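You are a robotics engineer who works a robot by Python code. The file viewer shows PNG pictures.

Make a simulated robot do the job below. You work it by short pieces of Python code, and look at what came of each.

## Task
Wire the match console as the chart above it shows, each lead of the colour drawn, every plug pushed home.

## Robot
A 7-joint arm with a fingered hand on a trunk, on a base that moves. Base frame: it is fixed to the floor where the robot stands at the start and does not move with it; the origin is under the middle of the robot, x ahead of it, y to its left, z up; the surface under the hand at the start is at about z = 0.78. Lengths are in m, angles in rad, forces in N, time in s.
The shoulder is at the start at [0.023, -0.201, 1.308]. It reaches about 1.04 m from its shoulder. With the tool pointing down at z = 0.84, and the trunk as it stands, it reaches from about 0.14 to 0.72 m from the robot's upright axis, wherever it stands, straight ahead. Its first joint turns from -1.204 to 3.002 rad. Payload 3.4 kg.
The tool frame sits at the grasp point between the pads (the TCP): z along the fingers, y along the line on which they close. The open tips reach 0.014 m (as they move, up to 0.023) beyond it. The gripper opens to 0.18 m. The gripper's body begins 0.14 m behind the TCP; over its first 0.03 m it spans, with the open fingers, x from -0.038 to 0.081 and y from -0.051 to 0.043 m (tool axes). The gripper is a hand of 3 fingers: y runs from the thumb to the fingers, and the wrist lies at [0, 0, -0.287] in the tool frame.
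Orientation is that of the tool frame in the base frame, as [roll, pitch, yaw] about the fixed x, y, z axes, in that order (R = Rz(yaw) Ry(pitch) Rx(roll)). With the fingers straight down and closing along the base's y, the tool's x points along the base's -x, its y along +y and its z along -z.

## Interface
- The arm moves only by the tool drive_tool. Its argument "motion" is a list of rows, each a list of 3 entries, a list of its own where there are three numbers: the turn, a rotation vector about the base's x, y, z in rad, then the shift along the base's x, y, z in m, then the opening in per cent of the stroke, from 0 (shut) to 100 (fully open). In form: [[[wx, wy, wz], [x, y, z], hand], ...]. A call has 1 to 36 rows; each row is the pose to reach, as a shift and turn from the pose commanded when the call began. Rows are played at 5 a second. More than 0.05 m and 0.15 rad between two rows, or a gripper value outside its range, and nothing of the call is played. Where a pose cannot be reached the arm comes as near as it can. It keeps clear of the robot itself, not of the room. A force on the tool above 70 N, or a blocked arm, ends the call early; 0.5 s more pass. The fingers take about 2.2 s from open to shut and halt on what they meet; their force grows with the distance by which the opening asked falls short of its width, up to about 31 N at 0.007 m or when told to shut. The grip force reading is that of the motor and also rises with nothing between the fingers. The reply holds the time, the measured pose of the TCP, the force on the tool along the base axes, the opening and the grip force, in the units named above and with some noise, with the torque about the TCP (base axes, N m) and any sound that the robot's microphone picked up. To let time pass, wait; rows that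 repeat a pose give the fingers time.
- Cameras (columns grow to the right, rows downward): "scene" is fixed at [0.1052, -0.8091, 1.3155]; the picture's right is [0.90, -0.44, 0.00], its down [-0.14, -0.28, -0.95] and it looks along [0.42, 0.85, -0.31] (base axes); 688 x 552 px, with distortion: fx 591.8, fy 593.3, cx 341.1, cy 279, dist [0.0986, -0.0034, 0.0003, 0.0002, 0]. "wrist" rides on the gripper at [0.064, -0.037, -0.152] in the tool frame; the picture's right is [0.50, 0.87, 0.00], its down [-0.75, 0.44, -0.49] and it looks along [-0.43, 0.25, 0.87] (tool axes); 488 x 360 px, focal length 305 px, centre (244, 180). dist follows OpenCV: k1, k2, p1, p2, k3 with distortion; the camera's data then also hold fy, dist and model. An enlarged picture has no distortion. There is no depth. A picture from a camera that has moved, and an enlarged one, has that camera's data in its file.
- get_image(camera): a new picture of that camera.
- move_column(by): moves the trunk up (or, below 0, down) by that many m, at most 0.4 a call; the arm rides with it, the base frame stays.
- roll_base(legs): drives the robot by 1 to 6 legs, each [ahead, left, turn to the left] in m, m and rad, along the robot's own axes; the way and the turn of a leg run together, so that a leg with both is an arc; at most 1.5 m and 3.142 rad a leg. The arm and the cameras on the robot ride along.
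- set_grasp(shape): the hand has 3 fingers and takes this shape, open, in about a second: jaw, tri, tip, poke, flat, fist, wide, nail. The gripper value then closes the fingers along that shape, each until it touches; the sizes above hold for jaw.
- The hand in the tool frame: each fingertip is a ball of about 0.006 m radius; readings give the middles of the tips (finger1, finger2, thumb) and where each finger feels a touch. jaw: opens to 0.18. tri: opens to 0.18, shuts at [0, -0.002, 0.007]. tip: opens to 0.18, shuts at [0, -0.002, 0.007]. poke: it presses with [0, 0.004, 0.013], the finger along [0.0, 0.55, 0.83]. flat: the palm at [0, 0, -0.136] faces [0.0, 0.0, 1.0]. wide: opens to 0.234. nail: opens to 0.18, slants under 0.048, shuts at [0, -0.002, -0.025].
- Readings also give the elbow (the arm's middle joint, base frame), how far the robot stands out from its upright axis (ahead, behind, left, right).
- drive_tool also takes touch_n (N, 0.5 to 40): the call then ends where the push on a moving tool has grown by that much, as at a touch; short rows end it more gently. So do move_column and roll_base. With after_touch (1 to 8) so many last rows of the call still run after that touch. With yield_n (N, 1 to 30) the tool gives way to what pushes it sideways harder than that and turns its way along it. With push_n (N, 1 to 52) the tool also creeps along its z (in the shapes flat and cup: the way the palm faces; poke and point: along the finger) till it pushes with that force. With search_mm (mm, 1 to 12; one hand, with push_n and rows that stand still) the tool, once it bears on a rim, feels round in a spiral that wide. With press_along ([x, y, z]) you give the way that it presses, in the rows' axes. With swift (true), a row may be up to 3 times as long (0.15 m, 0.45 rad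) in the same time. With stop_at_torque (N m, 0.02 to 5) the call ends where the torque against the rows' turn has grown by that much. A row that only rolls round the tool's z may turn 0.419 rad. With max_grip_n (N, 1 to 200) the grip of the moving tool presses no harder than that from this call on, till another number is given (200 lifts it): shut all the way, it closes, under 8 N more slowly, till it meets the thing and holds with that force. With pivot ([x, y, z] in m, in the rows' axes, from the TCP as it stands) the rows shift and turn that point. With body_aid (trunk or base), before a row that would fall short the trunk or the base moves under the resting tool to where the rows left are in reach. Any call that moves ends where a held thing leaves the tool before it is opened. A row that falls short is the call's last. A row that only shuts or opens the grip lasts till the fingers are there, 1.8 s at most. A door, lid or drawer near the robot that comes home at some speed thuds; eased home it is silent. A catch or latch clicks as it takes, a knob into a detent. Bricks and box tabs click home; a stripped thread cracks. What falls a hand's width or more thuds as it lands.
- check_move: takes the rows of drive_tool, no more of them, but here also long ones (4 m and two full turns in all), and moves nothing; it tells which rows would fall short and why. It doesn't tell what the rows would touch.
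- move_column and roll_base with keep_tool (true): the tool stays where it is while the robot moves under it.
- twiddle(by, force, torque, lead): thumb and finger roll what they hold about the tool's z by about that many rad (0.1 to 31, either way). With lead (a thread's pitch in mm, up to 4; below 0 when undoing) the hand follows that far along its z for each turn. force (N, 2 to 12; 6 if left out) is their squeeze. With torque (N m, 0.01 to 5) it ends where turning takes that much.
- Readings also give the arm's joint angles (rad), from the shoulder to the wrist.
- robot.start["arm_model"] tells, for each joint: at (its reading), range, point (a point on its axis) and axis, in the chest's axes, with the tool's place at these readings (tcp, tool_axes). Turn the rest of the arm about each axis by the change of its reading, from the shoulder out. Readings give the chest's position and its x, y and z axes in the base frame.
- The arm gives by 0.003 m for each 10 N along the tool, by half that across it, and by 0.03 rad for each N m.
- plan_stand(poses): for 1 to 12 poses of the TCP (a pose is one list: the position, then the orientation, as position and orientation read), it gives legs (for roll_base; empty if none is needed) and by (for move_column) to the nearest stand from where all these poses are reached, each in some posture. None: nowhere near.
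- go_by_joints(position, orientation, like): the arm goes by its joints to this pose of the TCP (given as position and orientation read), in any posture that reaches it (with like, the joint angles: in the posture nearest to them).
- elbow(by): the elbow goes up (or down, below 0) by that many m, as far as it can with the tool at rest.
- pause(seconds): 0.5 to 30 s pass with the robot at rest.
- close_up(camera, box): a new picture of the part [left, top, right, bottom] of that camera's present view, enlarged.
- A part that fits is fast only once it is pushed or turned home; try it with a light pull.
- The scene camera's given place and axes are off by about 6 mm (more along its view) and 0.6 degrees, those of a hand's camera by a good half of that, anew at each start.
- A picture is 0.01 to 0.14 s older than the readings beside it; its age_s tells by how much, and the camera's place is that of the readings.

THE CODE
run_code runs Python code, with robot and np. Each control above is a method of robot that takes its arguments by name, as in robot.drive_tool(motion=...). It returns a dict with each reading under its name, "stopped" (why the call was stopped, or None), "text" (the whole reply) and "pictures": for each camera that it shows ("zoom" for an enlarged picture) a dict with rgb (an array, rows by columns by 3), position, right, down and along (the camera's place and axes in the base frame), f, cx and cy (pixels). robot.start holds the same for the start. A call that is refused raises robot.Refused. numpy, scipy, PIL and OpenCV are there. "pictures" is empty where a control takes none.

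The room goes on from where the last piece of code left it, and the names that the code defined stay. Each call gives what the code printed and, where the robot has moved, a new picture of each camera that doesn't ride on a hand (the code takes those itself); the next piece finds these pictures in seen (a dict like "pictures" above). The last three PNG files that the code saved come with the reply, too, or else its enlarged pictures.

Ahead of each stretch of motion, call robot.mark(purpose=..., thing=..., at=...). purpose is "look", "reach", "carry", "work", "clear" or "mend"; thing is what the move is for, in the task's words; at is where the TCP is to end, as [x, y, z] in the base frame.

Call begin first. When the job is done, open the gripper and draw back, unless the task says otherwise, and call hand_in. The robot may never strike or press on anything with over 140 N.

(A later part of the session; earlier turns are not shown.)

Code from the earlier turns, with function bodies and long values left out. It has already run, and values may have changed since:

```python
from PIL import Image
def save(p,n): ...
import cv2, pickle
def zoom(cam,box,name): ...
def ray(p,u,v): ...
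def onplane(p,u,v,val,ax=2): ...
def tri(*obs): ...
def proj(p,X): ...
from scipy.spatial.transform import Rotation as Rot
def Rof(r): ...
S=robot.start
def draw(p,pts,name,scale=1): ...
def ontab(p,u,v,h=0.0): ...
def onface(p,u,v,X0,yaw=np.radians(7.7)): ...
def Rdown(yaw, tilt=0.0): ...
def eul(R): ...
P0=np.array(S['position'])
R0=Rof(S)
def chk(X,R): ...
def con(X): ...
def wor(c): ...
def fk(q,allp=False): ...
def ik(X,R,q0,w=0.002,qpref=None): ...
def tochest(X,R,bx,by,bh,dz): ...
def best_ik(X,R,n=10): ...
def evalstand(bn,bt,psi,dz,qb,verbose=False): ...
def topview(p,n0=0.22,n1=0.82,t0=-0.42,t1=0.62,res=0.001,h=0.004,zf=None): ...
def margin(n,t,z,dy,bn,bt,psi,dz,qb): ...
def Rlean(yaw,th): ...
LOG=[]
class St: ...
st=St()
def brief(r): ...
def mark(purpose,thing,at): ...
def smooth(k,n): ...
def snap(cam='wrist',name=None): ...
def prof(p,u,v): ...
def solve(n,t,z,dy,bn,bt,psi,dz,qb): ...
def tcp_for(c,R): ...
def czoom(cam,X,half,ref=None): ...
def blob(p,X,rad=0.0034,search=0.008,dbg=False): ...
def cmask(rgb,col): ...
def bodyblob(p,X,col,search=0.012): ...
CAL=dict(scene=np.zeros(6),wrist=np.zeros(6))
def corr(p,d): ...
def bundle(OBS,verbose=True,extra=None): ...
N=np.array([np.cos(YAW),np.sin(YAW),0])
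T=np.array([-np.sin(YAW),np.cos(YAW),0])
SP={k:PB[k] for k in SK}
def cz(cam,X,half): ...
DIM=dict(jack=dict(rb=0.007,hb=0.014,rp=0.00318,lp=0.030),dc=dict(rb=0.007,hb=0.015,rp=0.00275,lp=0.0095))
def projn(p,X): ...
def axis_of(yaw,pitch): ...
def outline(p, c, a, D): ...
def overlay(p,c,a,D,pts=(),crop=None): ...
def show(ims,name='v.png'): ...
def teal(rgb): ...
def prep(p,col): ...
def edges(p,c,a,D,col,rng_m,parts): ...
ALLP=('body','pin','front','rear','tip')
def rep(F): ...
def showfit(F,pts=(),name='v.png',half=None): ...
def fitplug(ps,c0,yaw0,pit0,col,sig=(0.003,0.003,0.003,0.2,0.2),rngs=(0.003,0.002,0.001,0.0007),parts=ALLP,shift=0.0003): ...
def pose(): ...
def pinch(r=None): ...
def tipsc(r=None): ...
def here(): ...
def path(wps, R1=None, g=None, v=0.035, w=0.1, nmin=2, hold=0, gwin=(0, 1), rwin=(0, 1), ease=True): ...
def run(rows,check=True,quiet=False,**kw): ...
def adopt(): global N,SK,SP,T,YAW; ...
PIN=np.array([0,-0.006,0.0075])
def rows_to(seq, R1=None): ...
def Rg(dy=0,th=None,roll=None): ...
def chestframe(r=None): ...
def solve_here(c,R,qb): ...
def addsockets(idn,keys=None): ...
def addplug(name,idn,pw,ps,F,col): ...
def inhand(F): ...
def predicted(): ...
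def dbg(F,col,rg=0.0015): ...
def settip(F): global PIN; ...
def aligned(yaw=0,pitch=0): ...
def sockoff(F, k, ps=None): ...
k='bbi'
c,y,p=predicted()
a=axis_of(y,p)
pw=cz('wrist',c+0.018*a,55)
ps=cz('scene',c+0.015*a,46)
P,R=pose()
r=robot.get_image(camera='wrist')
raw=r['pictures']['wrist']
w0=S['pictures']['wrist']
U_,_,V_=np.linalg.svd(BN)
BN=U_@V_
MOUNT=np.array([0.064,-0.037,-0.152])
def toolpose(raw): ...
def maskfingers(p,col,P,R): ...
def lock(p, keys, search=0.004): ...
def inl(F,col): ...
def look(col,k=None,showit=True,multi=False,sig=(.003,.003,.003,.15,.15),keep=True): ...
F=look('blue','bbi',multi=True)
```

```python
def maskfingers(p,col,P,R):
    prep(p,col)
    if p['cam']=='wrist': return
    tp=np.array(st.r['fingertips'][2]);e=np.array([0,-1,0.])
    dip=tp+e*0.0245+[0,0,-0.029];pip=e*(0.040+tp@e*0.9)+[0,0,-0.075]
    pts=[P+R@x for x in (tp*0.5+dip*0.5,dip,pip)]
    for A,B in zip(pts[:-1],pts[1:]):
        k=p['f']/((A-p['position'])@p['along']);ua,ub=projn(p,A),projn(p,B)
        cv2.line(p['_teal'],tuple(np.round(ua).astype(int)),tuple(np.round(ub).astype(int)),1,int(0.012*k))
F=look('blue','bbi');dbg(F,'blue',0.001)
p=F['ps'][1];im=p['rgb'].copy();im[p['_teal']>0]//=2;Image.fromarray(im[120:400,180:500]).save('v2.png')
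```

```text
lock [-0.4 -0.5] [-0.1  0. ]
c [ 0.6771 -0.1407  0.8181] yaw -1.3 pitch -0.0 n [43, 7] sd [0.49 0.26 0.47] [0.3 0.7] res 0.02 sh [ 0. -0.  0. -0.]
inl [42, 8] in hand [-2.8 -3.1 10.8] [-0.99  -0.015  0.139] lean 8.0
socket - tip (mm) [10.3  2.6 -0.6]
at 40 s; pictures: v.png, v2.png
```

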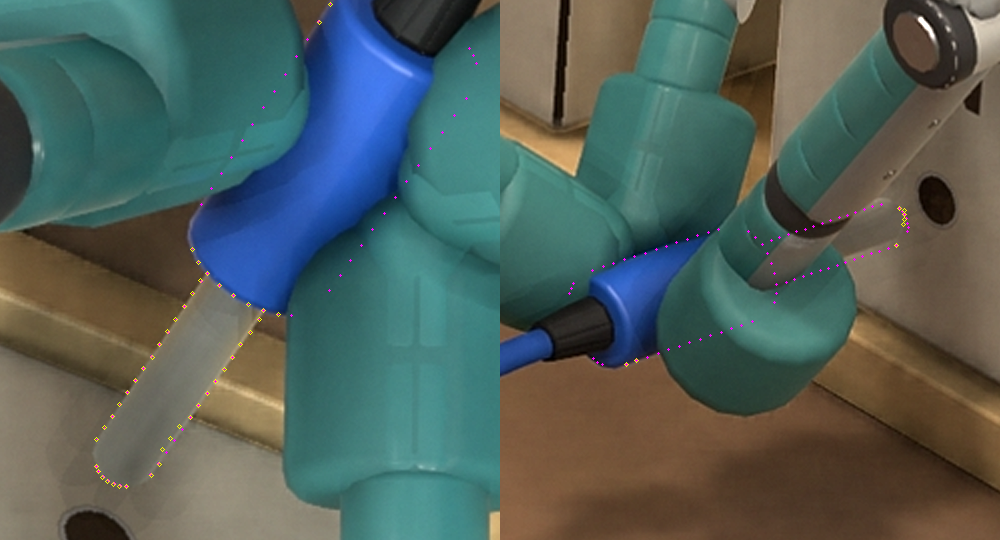

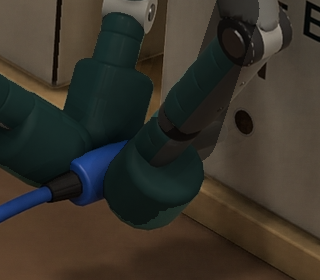

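```python
def maskfingers(p,col,P,R):
    prep(p,col)
    if p['cam']=='wrist': return
    tp=np.array(st.r['fingertips'][2]);e=np.array([0,-1,0.])
    dip=tp+e*0.0195+[0.001,0,-0.029];pip=e*(0.034+tp@e*0.9)+[0.001,0,-0.075]
    pts=[P+R@x for x in (tp*0.5+dip*0.5,dip,pip)]
    for A,B in zip(pts[:-1],pts[1:]):
        k=p['f']/((A-p['position'])@p['along']);ua,ub=projn(p,A),projn(p,B)
        cv2.line(p['_teal'],tuple(np.round(ua).astype(int)),tuple(np.round(ub).astype(int)),1,int(0.012*k))
F=look('blue','bbi');dbg(F,'blue',0.001)
p=F['ps'][1];im=p['rgb'].copy();im[p['_teal']>0]//=2;Image.fromarray(im[120:400,180:500]).save('v2.png')
```

```text
lock [-0.4 -0.5] [-0.  0.]
c [ 0.6763 -0.1409  0.8187] yaw -1.4 pitch 0.9 n [45, 18] sd [0.29 0.23 0.36] [0.3 0.5] res 0.04 sh [ 0. -0.  0.  0.]
inl [45, 18] in hand [-2.1 -3.3 10.1] [-0.992 -0.015  0.123] lean 7.1
socket - tip (mm) [11.1  2.9 -1.9]
at 40 s; pictures: v.png, v2.png
```

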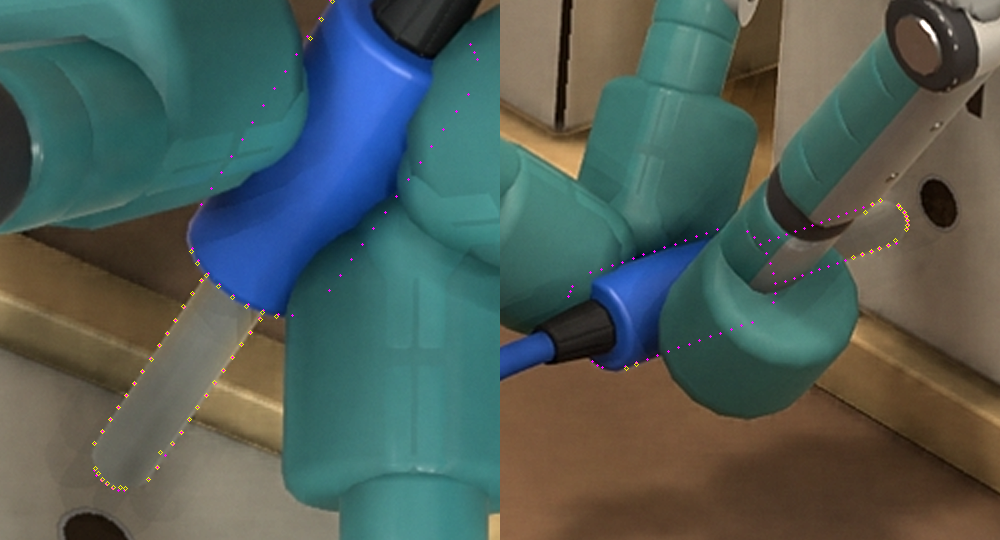

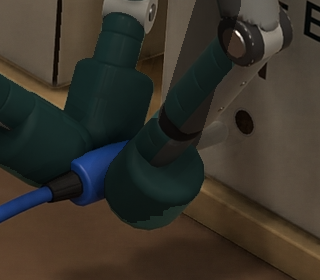

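```python
def relrows(seq,piv,g=None):
    # seq: (shift in console axes, rotation vector in console axes[, opening]); piv: pivot from the TCP, base axes
    rows=[]
    for e in seq:
        rv=wor(e[1]);sh=wor(e[0])+piv-Rot.from_rotvec(rv).apply(piv)
        rows.append([[float(a) for a in rv],[float(a) for a in sh],float(e[2] if len(e)>2 else (st.g if g is None else g))])
    return rows
def fixrot(F,yaw=0,pitch=0): return np.array([0,F['pitch']-pitch,yaw-F['yaw']])
def lineup(F,gap,n=3):
    d=F['d']-[gap,0,0];rv=fixrot(F)
    return relrows([(d*[s,min(1,s*1.5),min(1,s*1.5)],rv*min(1,s*1.5)) for s in np.arange(1,n+1)/n],F['tip']-F['P'])
mark('work','plug into BLUE BUTTON IN',SP[k]-0.045*N)
run(lineup(F,0.003),check=False)
F=look('blue','bbi')
```

```text
t 41.2 stop: None | pinch [ 0.7302 -0.1353  0.8165] F [ 0.7  0.2 -0.4] w 0.0192 ff 10.0 q [ 0.78  0.81 -0.81  1.56  1.06 -1.51 -1.05]
   > touch: [-, [-0.0039, 0.0045, 0.0077], [0.0003, -0.01, 0.0067]]
lock [0.2 0.1] [ 0.1 -0. ]
c [ 0.6839 -0.1394  0.818 ] yaw 0.4 pitch -0.5 n [46, 15] sd [0.3  0.24 0.37] [0.3 0.5] res 0.05 sh [ 0. -0.  0.  0.]
inl [45, 15] in hand [-1.6 -3.5  9. ] [-0.991 -0.013  0.133] lean 7.6
socket - tip (mm) [ 3.5 -0.  -0.1]
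at 41 s; pictures: scene, v.png
```

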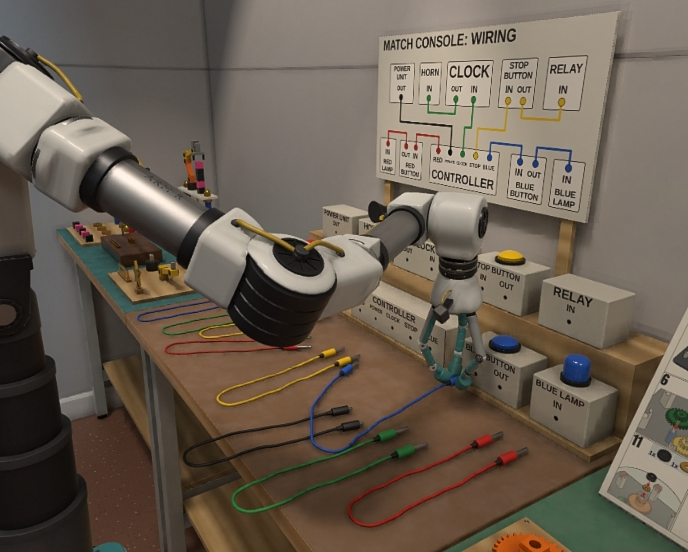

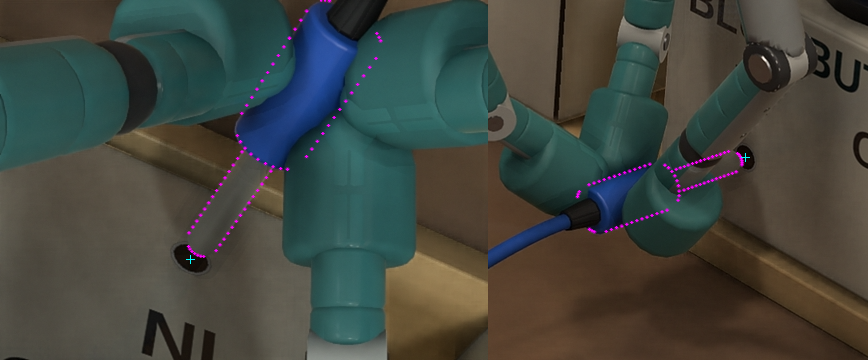

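```python
d=F['d']
rows=relrows([([s,d[1],d[2]],[0,0,0]) for s in np.linspace(0.003,0.0155,6)],np.zeros(3))
run(rows,check=False,touch_n=4);print(st.r['fingertips'],st.r['ft_torque'])
def peek(k,half=55):
    pw=cz('wrist',SP[k]-0.02*N,half);ps=cz('scene',SP[k]-0.025*N+[0,0,0.01],46);show([pw['rgb'],ps['rgb'][94:454,120:568]]);return pw,ps
F=look('blue',None)
print('depth',con(F['tip']-SP[k])*1000)
```

```text
t 43.3 stop: stopped in row 6: the force on the tool changed by as much as was asked; the commanded pose now lies on the row's line, as far along as the tool got | pinch [ 0.7445 -0.1355  0.816 ] F [-0.7 -0.1  1. ] w 0.0189 ff 13.1 q [ 0.81  0.78 -0.82  1.5   1.05 -1.5  -1.08]
   > touch: [-, [-0.0437, 0.0235, -0.0377], [0.0001, -0.0106, 0.0074]]
   > stopped in row 6: the force on the tool changed by as much as was asked; the commanded pose now lies on the row's line, as far along as the tool got
[[0.0041, 0.0068, 0.0035], [-0.004, 0.0073, 0.0047], [0.0007, -0.014, 0.0058]] [0.03, -0.1, 0.02]
c [ 0.697  -0.1402  0.8176] yaw 0.2 pitch 1.1 n [38, 11] sd [0.97 0.88 0.83] [0.4 0.6] res 0.05 sh [ 0.5 -0.8  0.1 -0.1]
inl [37, 10] in hand [-1.6 -3.2  9.3] [-0.994 -0.017  0.11 ] lean 6.3
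depth [ 9.5208 -1.0753  0.8976]
at 43 s; pictures: scene, v.png
```

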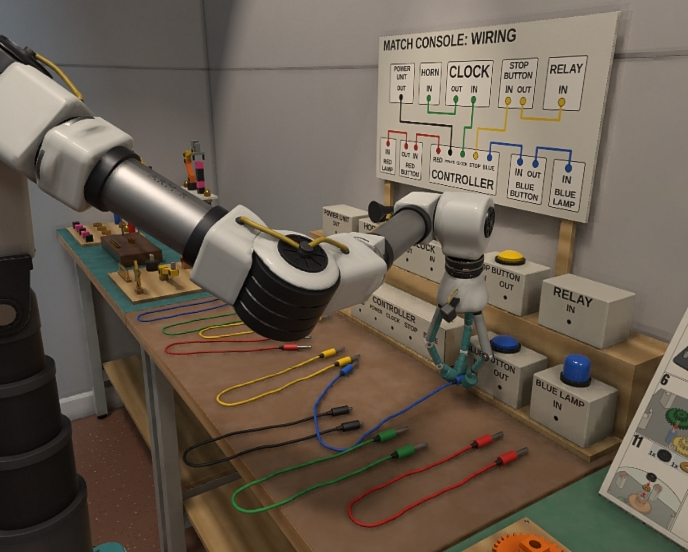

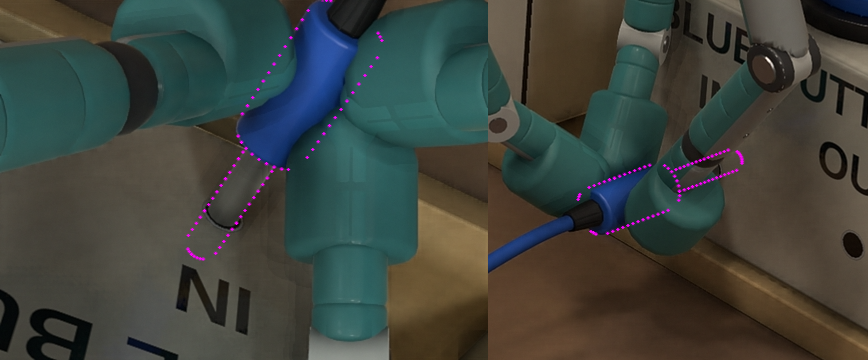

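```python
piv=F['c']-F['P']+[0,0,0.002]
rows=relrows([([s,0,0],[0,-np.radians(a),0]) for s,a in ((0,3.5),(0.002,7),(0.005,10.5),(0.008,14))],piv)
run(rows,check=False);print(st.r['fingertips'],st.r['ft_torque'])
def lookin(col,k,showit=True):
    # plug whose pin is in socket k: fit the body only, along the socket's axis
    raw=robot.get_image(camera='wrist')['pictures']['wrist'];P,R=toolpose(raw);D=DIM['dc' if col=='black' else 'jack']
    c=P+R@st.ch;c=SP[k]+N*min((c-SP[k])@N,-D['hb'])
    pw=cz('wrist',c+0.012*N,55);ps=cz('scene',c+0.012*N,46);pw0=pw['position'].copy()
    for q in (pw,ps): maskfingers(q,col,P,R)
    F=fitplug([pw,ps],c,0,0,col,sig=(.004,.0005,.0005,.03,.03),shift=np.array([.001,.001,.0003,.0003]),rngs=(0.003,0.002,0.001,0.0007),parts=('body','front','rear'))
    rep(F);dP=F['ps'][0]['position']-pw0;st.ch=R.T@(F['c']-P-dP);st.ah=R.T@F['a'];F['P'],F['R']=P+dP,R
    F['gap']=(SP[k]-F['c'])@N-D['hb'];print('gap to face %.1f mm'%(F['gap']*1000),'in hand',(st.ch*1000).round(1),'lean %.1f'%np.degrees(np.arcsin(st.ah[2])))
    if showit: showfit(F,[SP[k]])
    return F
F=lookin('blue','bbi')
```

```text
t 44.7 stop: None | pinch [ 0.7488 -0.1355  0.8273] F [-6.2 -0.3  0.3] w 0.0194 ff 14.8 q [ 0.64  0.88 -0.77  1.7   0.9  -1.26 -0.99]
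   > touch: [[0.0031, 0.0046, 0.0057], [-0.0022, 0.0043, 0.0075], [-0.0007, -0.0102, 0.0064]]
[[0.0041, 0.0068, 0.0035], [-0.004, 0.0073, 0.0047], [0.0001, -0.0131, 0.0051]] [-0.05, 0.1, -0.06]
c [ 0.7045 -0.1392  0.8175] yaw -1.3 pitch 0.6 n [11, 1] sd [0.69 0.45 0.49] [1.2 1.5] res 0.08 sh [-0.6  0.8 -0.1  0. ]
gap to face 12.9 mm in hand [-0.7 -2.9 11.5] lean 19.9
at 45 s; pictures: scene, v.png
```

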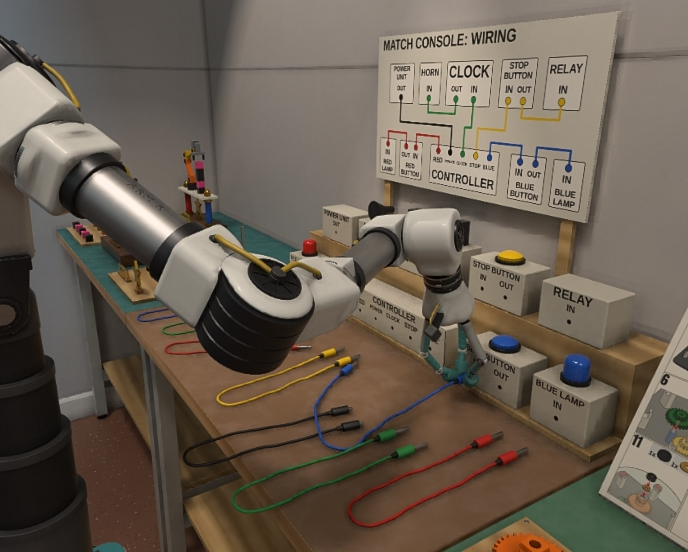

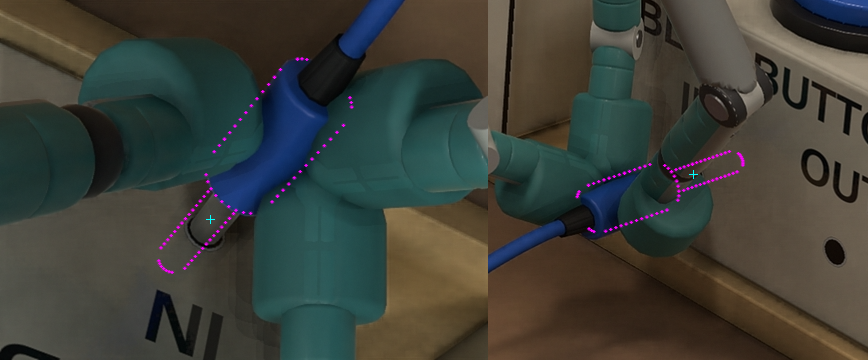

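```python
piv=F['c']-F['P']+[0,0,0.002]
rows=relrows([([s,0,0],[0,-np.radians(a),0]) for s,a in ((0.002,4),(0.005,8),(0.008,12),(0.011,15),(0.014,16),(0.017,16),(0.020,16))],piv)
run(rows,check=False,touch_n=14);print(st.r['fingertips'],st.r['ft_torque'])
F=lookin('blue','bbi')
```

```text
t 46.9 stop: None | pinch [ 0.7658 -0.1359  0.8467] F [-7.1 -2.3  8.3] w 0.0184 ff 5.5 q [ 0.44  0.92 -0.72  1.79  0.62 -0.94 -0.89]
   > touch: [-, [-0.0328, 0.0138, -0.0175], [0.0015, -0.0074, 0.0059]]
[[0.0028, 0.0072, 0.004], [-0.001, -0.0013, 0.0018], [-0.0007, -0.0106, 0.0027]] [0.09, -0.27, 0.08]
c [ 0.7175 -0.1391  0.8174] yaw 0.2 pitch 0.5 n [8, 5] sd [3.99 0.42 0.39] [1.1 1.5] res 0.01 sh [ 0.1  0.1 -0.  -0. ]
gap to face -0.1 mm in hand [ 9.  -2.1  9.2] lean 36.9
at 47 s; pictures: scene, v.png
```

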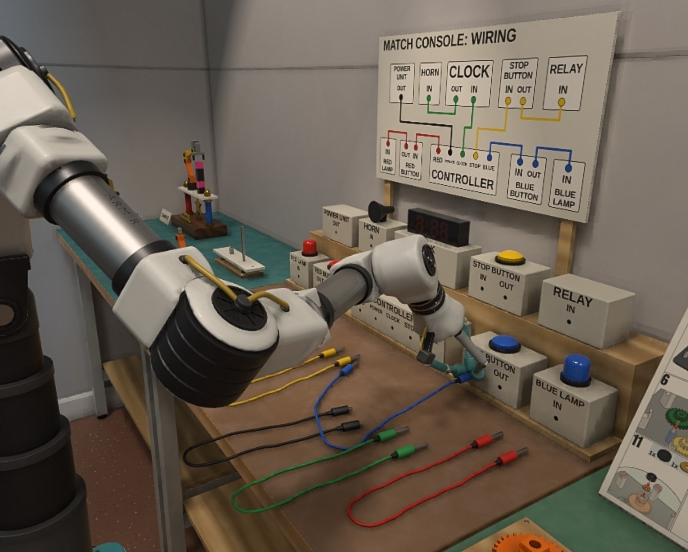

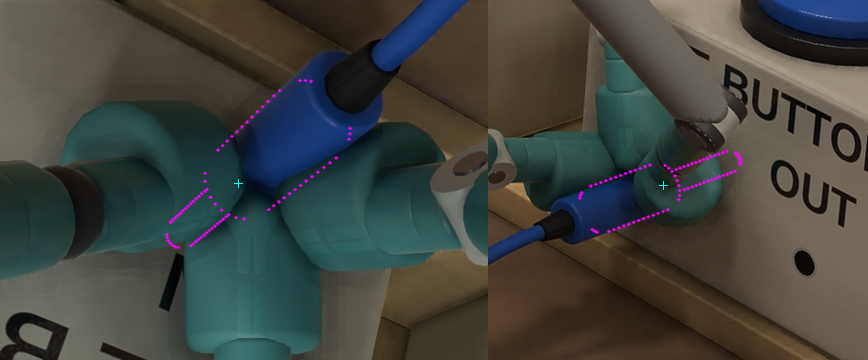

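```python
PIN=np.array([0,-0.002,0.0075]);h=here();s=con(SP['bbi']);print(h,s)
mark('work','press plug home in BLUE BUTTON IN',SP['bbi']-0.054*N)
rows=relrows([([-0.004,0,0.003],[0,0,0],5),([-0.008,0,0.004],[0,0,0],11),([-0.014,0,0.004],[0,0,0],15)],np.zeros(3))
run(rows,check=False)
Rp=Rg(0,np.radians(20),0)
run(path([s+[-0.055,0,0]],Rp,v=0.012),check=False);print(tipsc()-s)
P,R=pose();st.ch=R.T@(SP['bbi']-N*(0.014+0.008)-P)
F=lookin('blue','bbi');showfit(F,[wor(t) for t in tipsc()])
```

```text
[ 0.7219 -0.1386  0.8253] [ 0.7314 -0.139   0.8175]
t 49.0 stop: None | pinch [ 0.7093 -0.1385  0.8229] F [ 0.6 -0.2  0.7] w 0.0262 ff 0.0 q [ 0.41  0.95 -0.71  1.83  0.62 -0.95 -0.86]
t 50.3 stop: None | pinch [ 0.6774 -0.1397  0.8178] F [ 0.3 -0.6  0.4] w 0.0263 ff 0.0 q [ 0.6   0.89 -0.79  1.8   0.78 -1.34 -0.87]
[[-0.0706  0.0107 -0.0051]
 [-0.0385  0.0113  0.0067]
 [-0.0545 -0.018   0.    ]]
c [ 0.7065 -0.1391  0.8174] yaw 0.1 pitch 0.3 n [31, 14] sd [0.57 0.4  0.38] [0.4 0.8] res 0.03 sh [ 1.1  0.1  0.1 -0. ]
gap to face 10.9 mm in hand [-27.5  -2.   18.1] lean 20.1
at 50 s; pictures: scene, v.png
```

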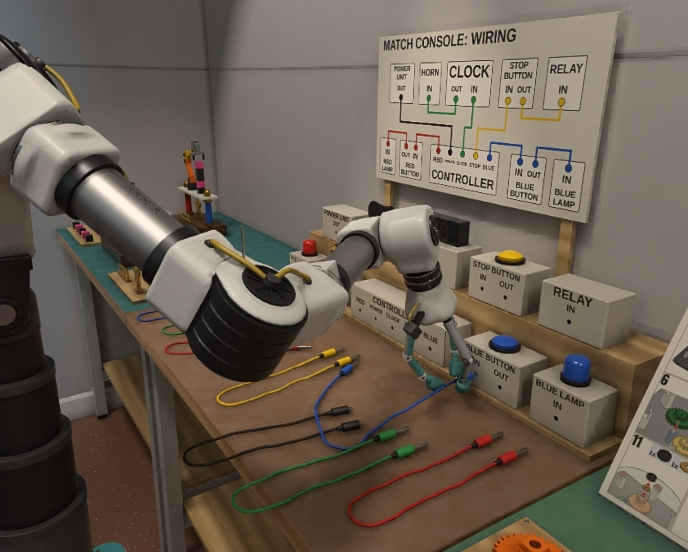

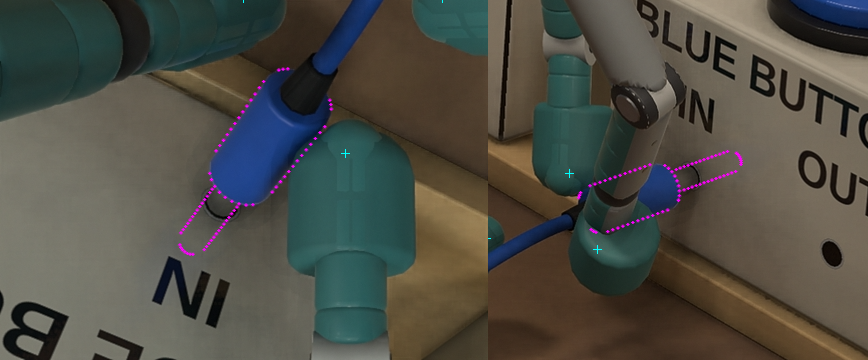

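```python
rows=relrows([([0,0,0],[0,0,0],9),([0,0,0],[0,0,0],5)]+[([x,0,0],[0,0,0],5) for x in np.arange(0.003,0.0331,0.003)],np.zeros(3))
run(rows,check=False,touch_n=16);print(tipsc()-s,st.r['fingertips'],st.r['ft_torque'])
P,R=pose();st.ch=R.T@(SP['bbi']-N*(0.014+0.001)-P)
F=lookin('blue','bbi');showfit(F,[wor(t) for t in tipsc()])
```

```text
t 53.3 stop: stopped in row 11: the force on the tool changed by as much as was asked; the commanded pose now lies on the row's line, as far along as the tool got | pinch [ 0.6866 -0.1372  0.8178] F [-5.6  1.2  3.1] w 0.0074 ff 0.4 q [ 0.64  0.86 -0.8   1.74  0.8  -1.36 -0.9 ]
   > touch: [-, [-0.0031, 0.004, 0.0073], [-0.0038, -0.009, 0.0085]]
   > stopped in row 11: the force on the tool changed by as much as was asked; the commanded pose now lies on the row's line, as far along as the tool got
[[-0.0544  0.0091 -0.0044]
 [-0.0461  0.0092  0.0042]
 [-0.0443 -0.0069 -0.0007]] [[0.0106, 0.0052, 0.0088], [-0.0001, 0.0053, 0.0034], [-0.0002, -0.0108, 0.0087]] [-0.04, -0.01, 0.01]
c [ 0.7175 -0.1391  0.8173] yaw 0.4 pitch 0.0 n [13, 3] sd [4.   0.41 0.38] [1.  1.7] res 0.02 sh [-0.4 -0.  -0.  -0.1]
gap to face -0.0 mm in hand [-27.2  -2.2  19.7] lean 19.5
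at 53 s; pictures: scene, v.png
```

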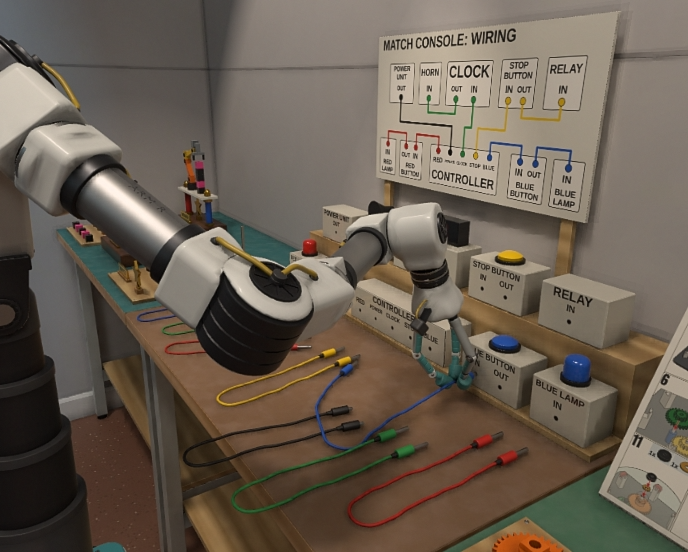

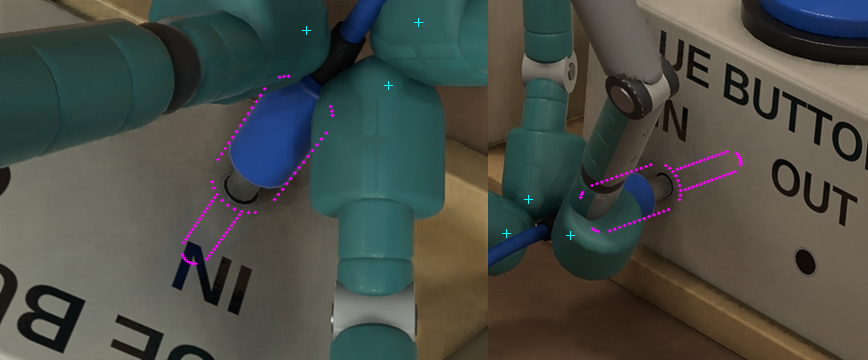

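```python
rows=relrows([([0,0,0],[0,0,0],0)]*4,np.zeros(3))
run(rows,check=False,max_grip_n=25);print(tipsc()-s,st.r['fingertips'])
rows=relrows([([x,0,0],[0,0,0],0) for x in (0.003,0.006,0.009,0.012,0.012,0.012)],np.zeros(3))
run(rows,check=False);print(tipsc()-s,st.r['fingertips'],st.r['ft_torque'])
pw,ps=peek('bbi')
```

```text
t 54.7 stop: None | pinch [ 0.6885 -0.1396  0.8176] F [-4.5 -1.8  1.3] w 0.0064 ff 25.0 q [ 0.63  0.86 -0.8   1.75  0.78 -1.35 -0.89]
   > mean force: [-5.04, -1.21, 1.85]
   > touch: [-, -, [-0.0012, -0.0061, 0.0097]]
[[-0.0509  0.0054 -0.0022]
 [-0.0474  0.0053  0.0034]
 [-0.0435 -0.0059  0.0011]] [[0.0083, 0.0039, 0.0069], [0.0031, 0.0038, 0.0028], [0.0002, -0.0073, 0.0063]]
t 56.0 stop: None | pinch [ 0.6906 -0.1396  0.8173] F [-24.8  -0.6   4.6] w 0.0072 ff 24.7 q [ 0.65  0.84 -0.81  1.72  0.8  -1.36 -0.9 ]
   > mean force: [-23.4, -4.2, 4.47]
   > touch: [[0.0075, 0.0036, 0.006], -, [-0.0013, -0.0064, 0.0079]]
[[-0.0502  0.0049 -0.0039]
 [-0.0465  0.0063  0.0031]
 [-0.0414 -0.0059  0.0009]] [[0.0102, 0.0034, 0.0079], [0.0044, 0.0048, 0.0025], [0.0002, -0.0073, 0.0063]] [-0.01, 0.18, -0.25]
at 56 s; pictures: scene, v.png
```

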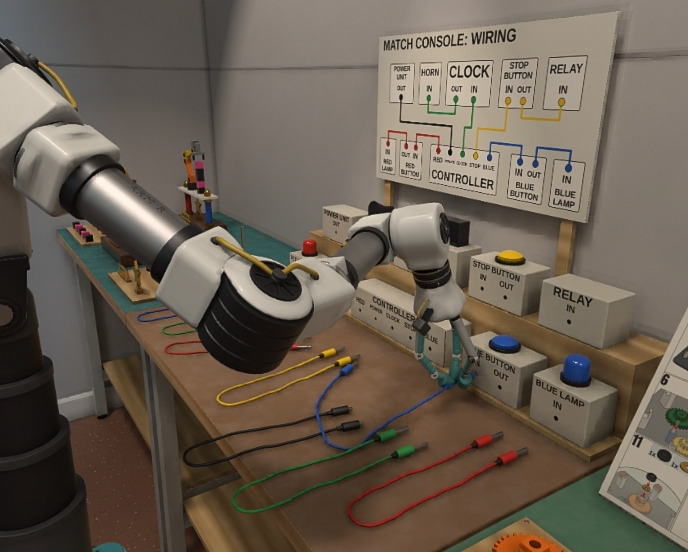

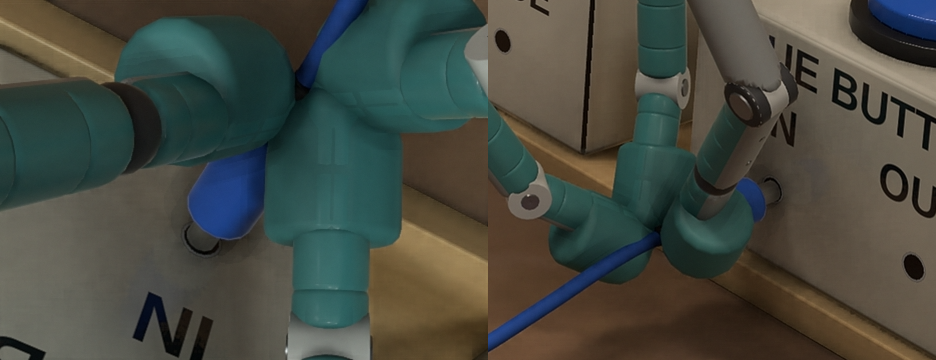

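```python
rows=relrows([([0,-0.001,0.001],[0,0,0],0)]+[([0,-0.002,0.002],[0,0,0],0)]*3,np.zeros(3))
run(rows,check=False);print(tipsc()-s,st.r['ft_torque'])
pw,ps=peek('bbi')
```

```text
t 56.9 stop: None | pinch [ 0.691  -0.1401  0.8177] F [-23.4   0.8   2.3] w 0.0072 ff 24.8 q [ 0.65  0.85 -0.81  1.72  0.8  -1.36 -0.91]
   > mean force: [-23.52, -2.16, 2.62]
   > touch: [[0.0079, 0.0036, 0.0065], -, [-0.0012, -0.0061, 0.0078]]
[[-0.0499  0.0044 -0.0035]
 [-0.0462  0.0058  0.0035]
 [-0.0411 -0.0057  0.003 ]] [-0.01, 0.25, -0.25]
at 57 s; pictures: scene, v.png
```

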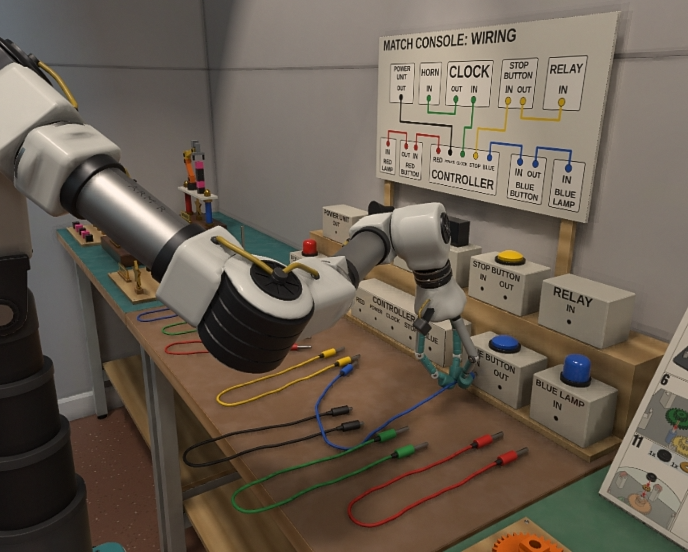

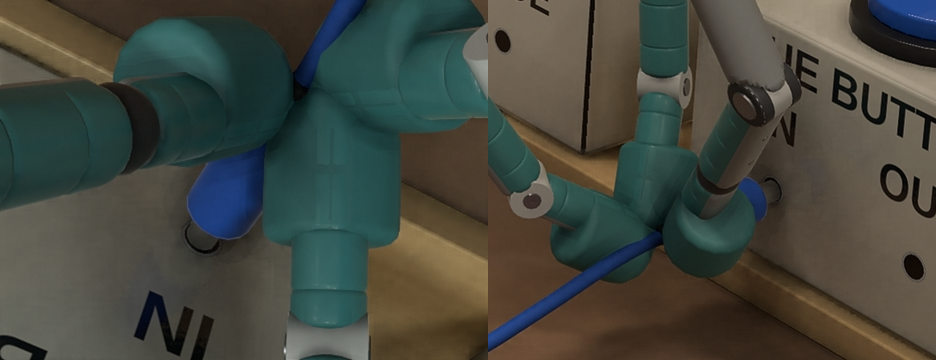

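```python
import re
def wrench(k,depth=0.01):
    r=st.r;m=re.search(r'mean force: (\[.*?\])',r['text']);Fo=np.array(eval(m.group(1)) if m else r['force'])
    M=np.array(r['ft_torque'])+np.cross(np.array(r['position'])-(SP[k]+depth*N),Fo)
    print('F',con(Fo).round(1),'M at socket',con(M).round(3));return con(Fo),con(M)
wrench('bbi')
def gapfit(col,k,g0=0.005,showit=True):
    D=DIM['dc' if col=='black' else 'jack'];c=SP[k]-N*(D['hb']+g0)
    pw=cz('wrist',SP[k]-0.012*N,40);ps=cz('scene',SP[k]-0.012*N,46);best=None
    for g in np.arange(0,0.0221,0.004):
        F=fitplug([pw,ps],SP[k]-N*(D['hb']+g),0,0,col,sig=(.004,.0004,.0004,.02,.02),shift=np.array([.001,.001,.0002,.0002]),rngs=(0.002,0.001,0.0007),parts=('body','front','rear'))
        F['inl']=[len(edges(p,F['c'],F['a'],D,col,0.0005,('body','front','rear'))) for p in F['ps']]
        if best is None or sum(F['inl'])>sum(best['inl']): best=F
    F=best;F['gap']=(SP[k]-F['c'])@N-D['hb'];print('gap %.1f mm +-%.1f'%(F['gap']*1000,F['sd'][0]*1000),F['inl'])
    if showit: showfit(F,[SP[k]])
    return F
F=gapfit('blue','bbi')
```

```text
F [-23.6   0.7   2.6] M at socket [ 0.018  0.216 -0.263]
gap 9.3 mm +-0.5 [14, 9]
at 57 s; pictures: v.png
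```

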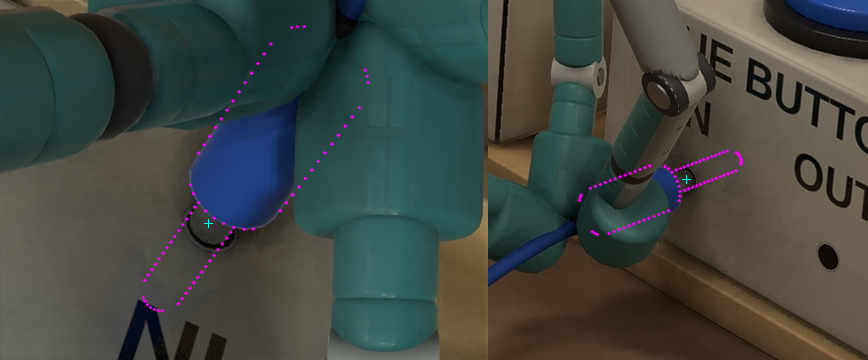

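```python
rows=relrows([([0,0.002,0.001],[0,0,0],0)]+[([0,0.0045,0.002],[0,0,0],0)]*3,np.zeros(3))
run(rows,check=False);print(tipsc()-s);wrench('bbi')
F=gapfit('blue','bbi')
```

```text
t 57.8 stop: None | pinch [ 0.6981 -0.1397  0.82  ] F [-9.4 -2.7 -2. ] w 0.0073 ff 25.1 q [ 0.66  0.84 -0.81  1.71  0.79 -1.36 -0.9 ]
   > mean force: [-8.54, -4.26, -0.92]
   > touch: [-, -, [-0.0022, -0.0076, 0.0087]]
[[-0.0416  0.0056  0.0004]
 [-0.0395  0.0045  0.0052]
 [-0.033  -0.0059  0.0041]]
F [-9.  -3.2 -0.9] M at socket [-0.001 -0.044 -0.04 ]
gap 1.3 mm +-0.5 [14, 10]
at 58 s; pictures: scene, v.png
```

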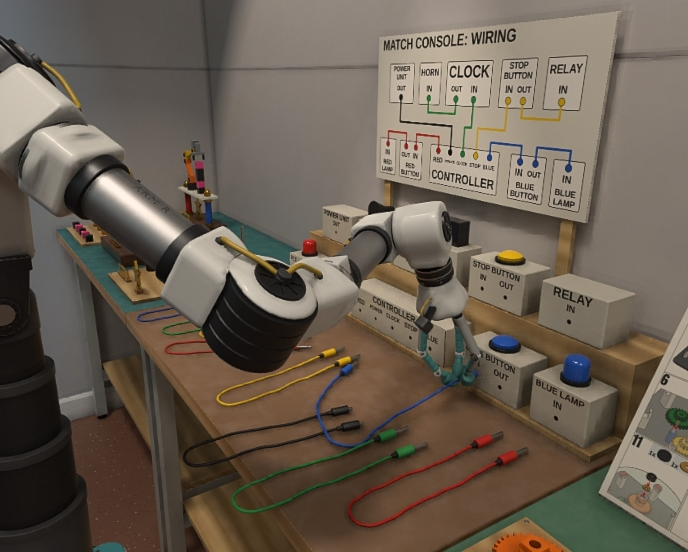

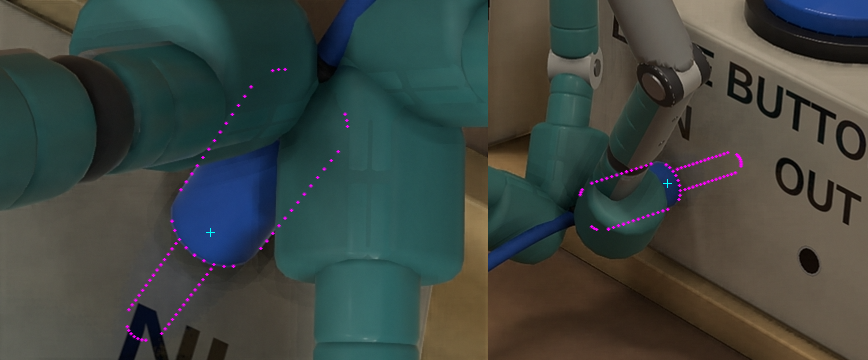

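```python
rows=relrows([([0.003,0.0008,0],[0,0,0],0),([0.006,0.0015,0],[0,0,0],0)]+[([0.008,0.002,0],[0,0,0],0)]*3,np.zeros(3))
run(rows,check=False);print(tipsc()-s);wrench('bbi',0.015)
F=gapfit('blue','bbi')
```

```text
t 58.9 stop: None | pinch [ 0.7018 -0.1381  0.8189] F [-20.4  -5.5   1.2] w 0.008 ff 24.7 q [ 0.67  0.82 -0.82  1.69  0.79 -1.37 -0.91]
   > mean force: [-18.55, -7.73, 0.08]
   > touch: [[0.0062, 0.002, 0.0057], -, [-0.0024, -0.0073, 0.0094]]
   > heard: snap
[[-0.0384  0.0065 -0.0009]
 [-0.0358  0.0062  0.0041]
 [-0.0305 -0.0052  0.0027]]
F [-19.3  -5.5   0.1] M at socket [-0.003  0.017  0.046]
gap -0.7 mm +-0.5 [2, 10]
at 59 s; pictures: scene, v.png
```

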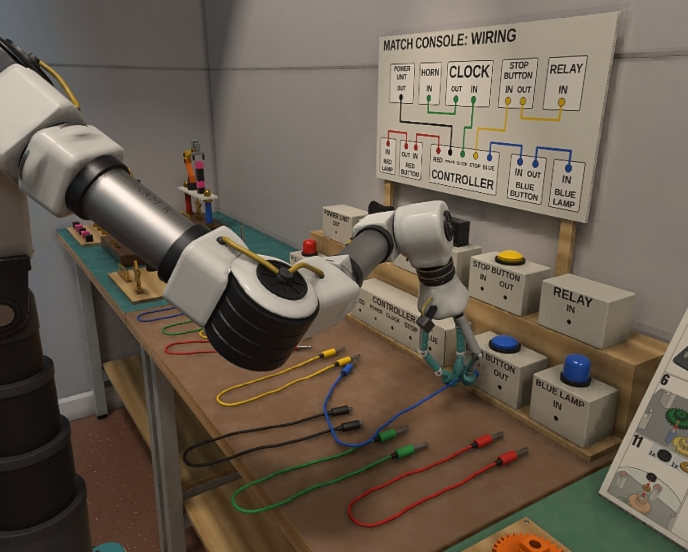

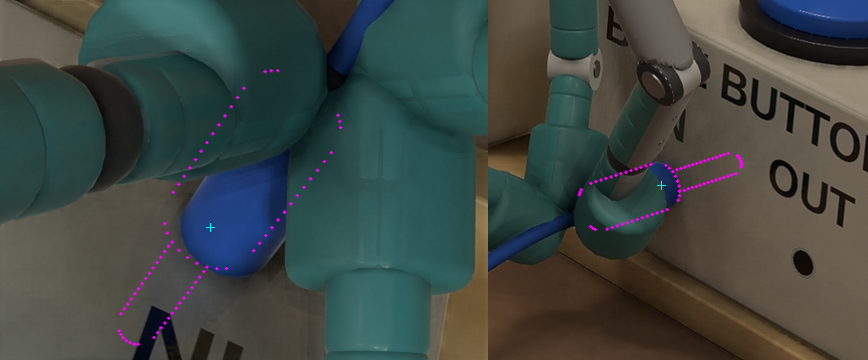

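```python
mark('work','light pull on the plug',SP['bbi']-0.036*N)
rows=relrows([([-0.006,-0.0025,0],[0,0,0],0),([-0.012,-0.005,-0.001],[0,0,0],0)]+[([-0.0145,-0.0055,-0.001],[0,0,0],0)]*3,np.zeros(3))
run(rows,check=False);print(tipsc()-s);wrench('bbi',0.015)
F=gapfit('blue','bbi')
```

```text
t 60.0 stop: None | pinch [ 0.6997 -0.1395  0.8189] F [ 6.2 -1.2 -3.1] w 0.0074 ff 25.3 q [ 0.65  0.85 -0.8   1.73  0.78 -1.35 -0.9 ]
   > mean force: [5.94, -1.2, -2.36]
   > touch: [-, -, [-0.0018, -0.0067, 0.0102]]
[[-0.04    0.0048 -0.0021]
 [-0.0367  0.0057  0.0039]
 [-0.0321 -0.0058  0.0027]]
F [ 5.8 -1.9 -2.4] M at socket [-0.011 -0.096 -0.045]
gap -0.9 mm +-0.5 [14, 11]
at 60 s; pictures: scene, v.png
```

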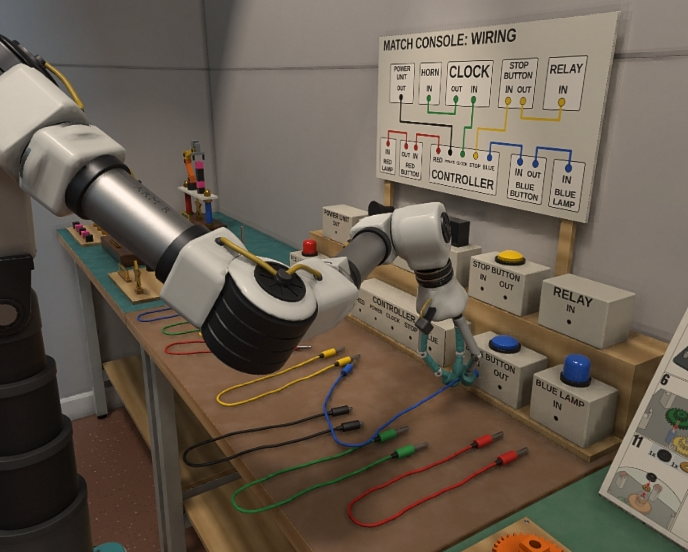

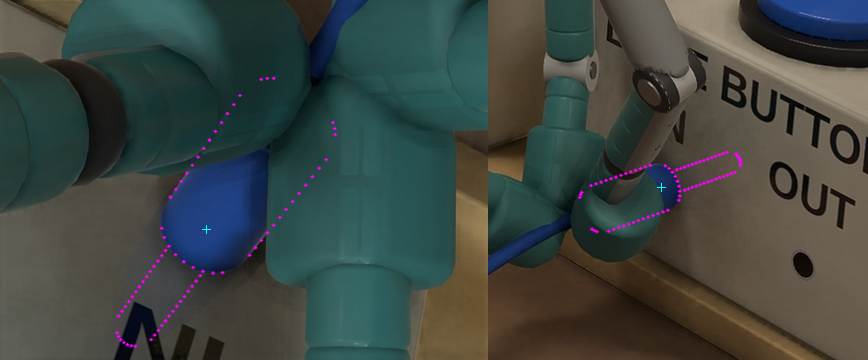

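```python
GP=np.array([0,-0.006,0.0075])
def scenefind(col,c0,yaw0=None,search=0.03,showit=False):
    X=wor([c0[0],c0[1],0.787]);ps=cz('scene',X,46)
    b=bodyblob(ps,X,col,search=search)
    if b is not None: X=onplane(ps,*b[0],0.787)
    best=None
    for y in ([yaw0] if yaw0 is not None else np.radians(np.arange(-100,101,25))):
        F=fitplug([ps],X,y,0,col,sig=(.003,.003,.0001,.25,.01),shift=1e-6,rngs=(0.003,0.002,0.001,0.0007));F['inl']=inl(F,col)
        if best is None or F['inl'][0]>best['inl'][0]: best=F
    rep(best);print('inl',best['inl'])
    if showit: showfit(best)
    return best
def leave():
    # open round the sleeve, then draw back and up
    return relrows([([0,0,0],[0,0,0],8),([-0.002,0,0.001],[0,0,0],15),([-0.006,0,0.006],[0,0,0],18)],np.zeros(3))
def hover(F,via=(),z=0.815,**kw):
    global PIN;PIN=GP.copy();c=con(F['c']);y=F['yaw'];G=c-0.003*np.array([np.cos(y),np.sin(y),0])
    run(path(list(via)+[[G[0],G[1],z+0.02],[G[0],G[1],z]],Rg(y),g=18,**kw))
def relook(F,col,showit=True):
    raw=robot.get_image(camera='wrist')['pictures']['wrist'];P,R=toolpose(raw)
    pw=cz('wrist',F['c']+0.008*F['a'],55);ps=cz('scene',F['c']+0.008*F['a'],46);pw0=pw['position'].copy();best=None
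    for off in ((0,0),(0.003,0),(-0.003,0),(0,0.003),(0,-0.003)):
        c=F['c']+wor([*off,0]);c[2]=0.787
        Fw=fitplug([pw],c,F['yaw'],0,col,sig=(.003,.003,.0003,.1,.02),shift=1e-6,rngs=(0.003,0.002,0.001,0.0007));Fw['inl']=inl(Fw,col)
        if best is None or Fw['inl'][0]>best['inl'][0]: best=Fw
        if best['inl'][0]>45: break
    Fw=best;rep(Fw);print('inl',Fw['inl'],'wrist - scene (mm)',(con(Fw['c']-F['c'])*1000).round(1));Fw['P'],Fw['R']=P,R
    if showit: show([overlay(pw,Fw['c'],Fw['a'],Fw['D']),overlay(ps,Fw['c'],Fw['a'],Fw['D'])[94:454,150:540]])
    return Fw
F1=scenefind('blue',[0.573,0.045],search=0.04,showit=True)
mark('clear','blue lead plug',SP['bbi']-0.045*N+[0,0,0.03])
run(leave(),check=False)
mark('reach','blue lead, second plug',F1['c']+[0,0,0.03])
PIN=GP.copy();h=here()
hover(F1,via=[h+[-0.015,0.003,0.035]])
Fw=relook(F1,'blue')
```

```text
c [0.5868 0.0491 0.787 ] yaw 29.0 pitch 0.1 n [40] sd [0.36 0.28 0.1 ] [0.3 0.3] res 0.17 sh [-0.  0.]
inl [44]
t 62.3 stop: None | pinch [ 0.6905 -0.1405  0.8282] F [-0.5  0.9  0.2] w 0.031 ff 0.0 q [ 0.63  0.87 -0.79  1.77  0.79 -1.36 -0.89]
t 64.9 stop: None | pinch [0.5844 0.0485 0.8143] F [-0.7  0.1 -0.2] w 0.031 ff 0.0 q [ 0.68  0.74 -0.94  1.98  0.97 -1.54 -1.08]
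c [0.5872 0.0509 0.787 ] yaw 33.5 pitch 0.4 n [38] sd [0.69 0.48 0.3 ] [0.3 1.1] res 0.03 sh [ 0. -0.]
inl [38] wrist - scene (mm) [0.4 1.9 0. ]
at 65 s; pictures: scene, v.png
```

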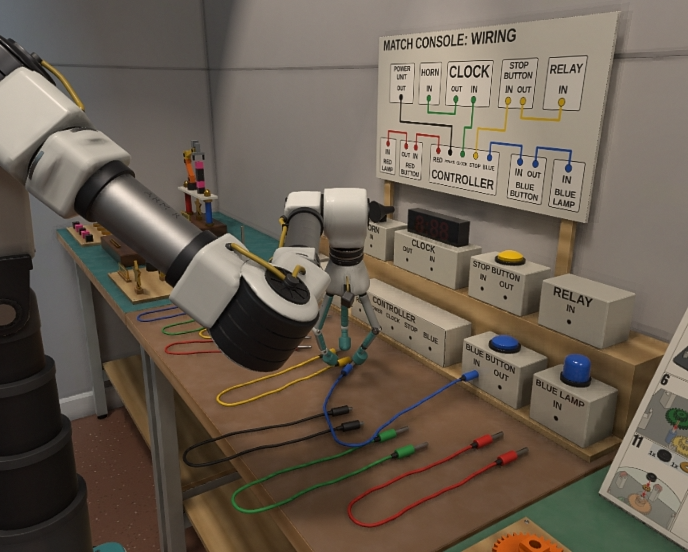

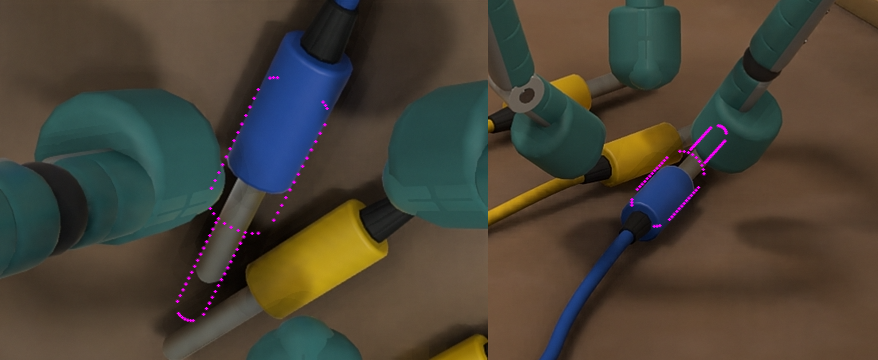

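```python
def sil(p,c,a,x0,x1,r0,r1,shape):
    e1=np.cross(a,[0,0,1.]);e1/=np.linalg.norm(e1);e2=np.cross(a,e1);an=np.linspace(0,2*np.pi,16,endpoint=False)[:,None];ring=np.cos(an)*e1+np.sin(an)*e2
    uv=projn(p,np.r_[c+x0*a+r0*ring,c+x1*a+r1*ring])-0.5;m=np.zeros(shape,'u1')
    cv2.fillConvexPoly(m,cv2.convexHull(np.round(uv).astype('i4')),1);return m>0
def areafit(p,col,X,yaw0=None,search=0.03):
    D=DIM['dc' if col=='black' else 'jack'];prep(p,col);b=bodyblob(p,X,col,search=search)
    if b is not None: X=onplane(p,*b[0],0.787)
    m=p['_m']>0;free=p['_teal']==0;dark=cmask(cv2.GaussianBlur(p['rgb'],(0,0),1),'black');hb=D['hb']
    def score(x):
        c=X+wor([x[0],x[1],0]);a=axis_of(x[2],0)
        B=sil(p,c,a,-hb,hb,.007,.007,m.shape);Rl=sil(p,c,a,-hb-.01,-hb,.003,.004,m.shape);O=sil(p,c,a,-hb-.002,hb+.003,.0095,.0095,m.shape)&~B&~Rl
        Bv=B&~Rl&free;Rv=Rl&~B&free;nb=max(B.sum(),1)
        return ((m&Bv).sum()-(~m&Bv).sum()-(m&O&free).sum())/nb+0.4*((dark&Rv).sum()-0.3*Rv.sum())/max(Rl.sum(),1)
    ys=np.radians(np.arange(-180,180,12)) if yaw0 is None else yaw0+np.radians(np.arange(-24,25,8))
    x=max(([0,0,y] for y in ys),key=score);x=np.array(x,float);f=score(x)
    for stp in (0.003,0.0015,0.0007):
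        for it in range(8):
            imp=False
            for j in range(3):
                for sg in (1,-1):
                    y=x.copy();y[j]+=sg*stp*(1,1,40)[j];g=score(y)
                    if g>f: x,f,imp=y,g,True
            if not imp: break
    return X+wor([x[0],x[1],0]),x[2],f
def tablefit(p,col,X,yaw0=None,search=0.03):
    c,y,f=areafit(p,col,X,yaw0,search)
    F=fitplug([p],c,y,0,col,sig=(.001,.001,.0002,.08,.015),shift=1e-6,rngs=(0.0015,0.001,0.0007));F['inl']=inl(F,col);rep(F);print('  area score %.2f inl'%f,F['inl'],'edge-area (mm)',(con(F['c']-c)*1000).round(1),'%.1f deg'%np.degrees(F['yaw']-y));return F
def scenefind(col,c0,yaw0=None,search=0.03,showit=False):
    X=wor([c0[0],c0[1],0.787]);F=tablefit(cz('scene',X,46),col,X,yaw0,search)
    if showit: showfit(F)
    return F
def relook(F,col,showit=True):
    raw=robot.get_image(camera='wrist')['pictures']['wrist'];P,R=toolpose(raw)
    pw=cz('wrist',F['c']+0.008*F['a'],55);ps=cz('scene',F['c']+0.008*F['a'],46)
    Fw=tablefit(pw,col,F['c'],F['yaw'],0.012);print('wrist - scene (mm)',(con(Fw['c']-F['c'])*1000).round(1));Fw['P'],Fw['R']=P,R
    if showit: show([overlay(pw,Fw['c'],Fw['a'],Fw['D']),overlay(ps,Fw['c'],Fw['a'],Fw['D'])[94:454,150:540]])
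    return Fw
F1=scenefind('blue',[0.58,0.046]);Fy=scenefind('yellow',[0.593,0.075],0.12);Fw=relook(F1,'blue')
```

```text
c [0.5825 0.0467 0.787 ] yaw 33.4 pitch -0.0 n [37] sd [0.84 0.57 0.2 ] [0.7 0.9] res 0.03 sh [-0. -0.]
  area score 0.49 inl [37] edge-area (mm) [ 0.2 -0.3 -0. ] -1.0 deg
c [0.5922 0.0767 0.7869] yaw 6.5 pitch -0.3 n [34] sd [0.34 0.32 0.19] [1.3 0.8] res 0.03 sh [-0. -0.]
  area score 0.64 inl [34] edge-area (mm) [-0.  -0.9 -0.1] -3.8 deg
c [0.5798 0.046  0.787 ] yaw 33.5 pitch -0.0 n [51] sd [0.83 0.56 0.2 ] [0.2 0.9] res 0.02 sh [-0.  0.]
  area score 0.93 inl [51] edge-area (mm) [-0.  0. -0.] 0.1 deg
wrist - scene (mm) [-2.7 -0.8  0. ]
at 65 s; pictures: v.png
```

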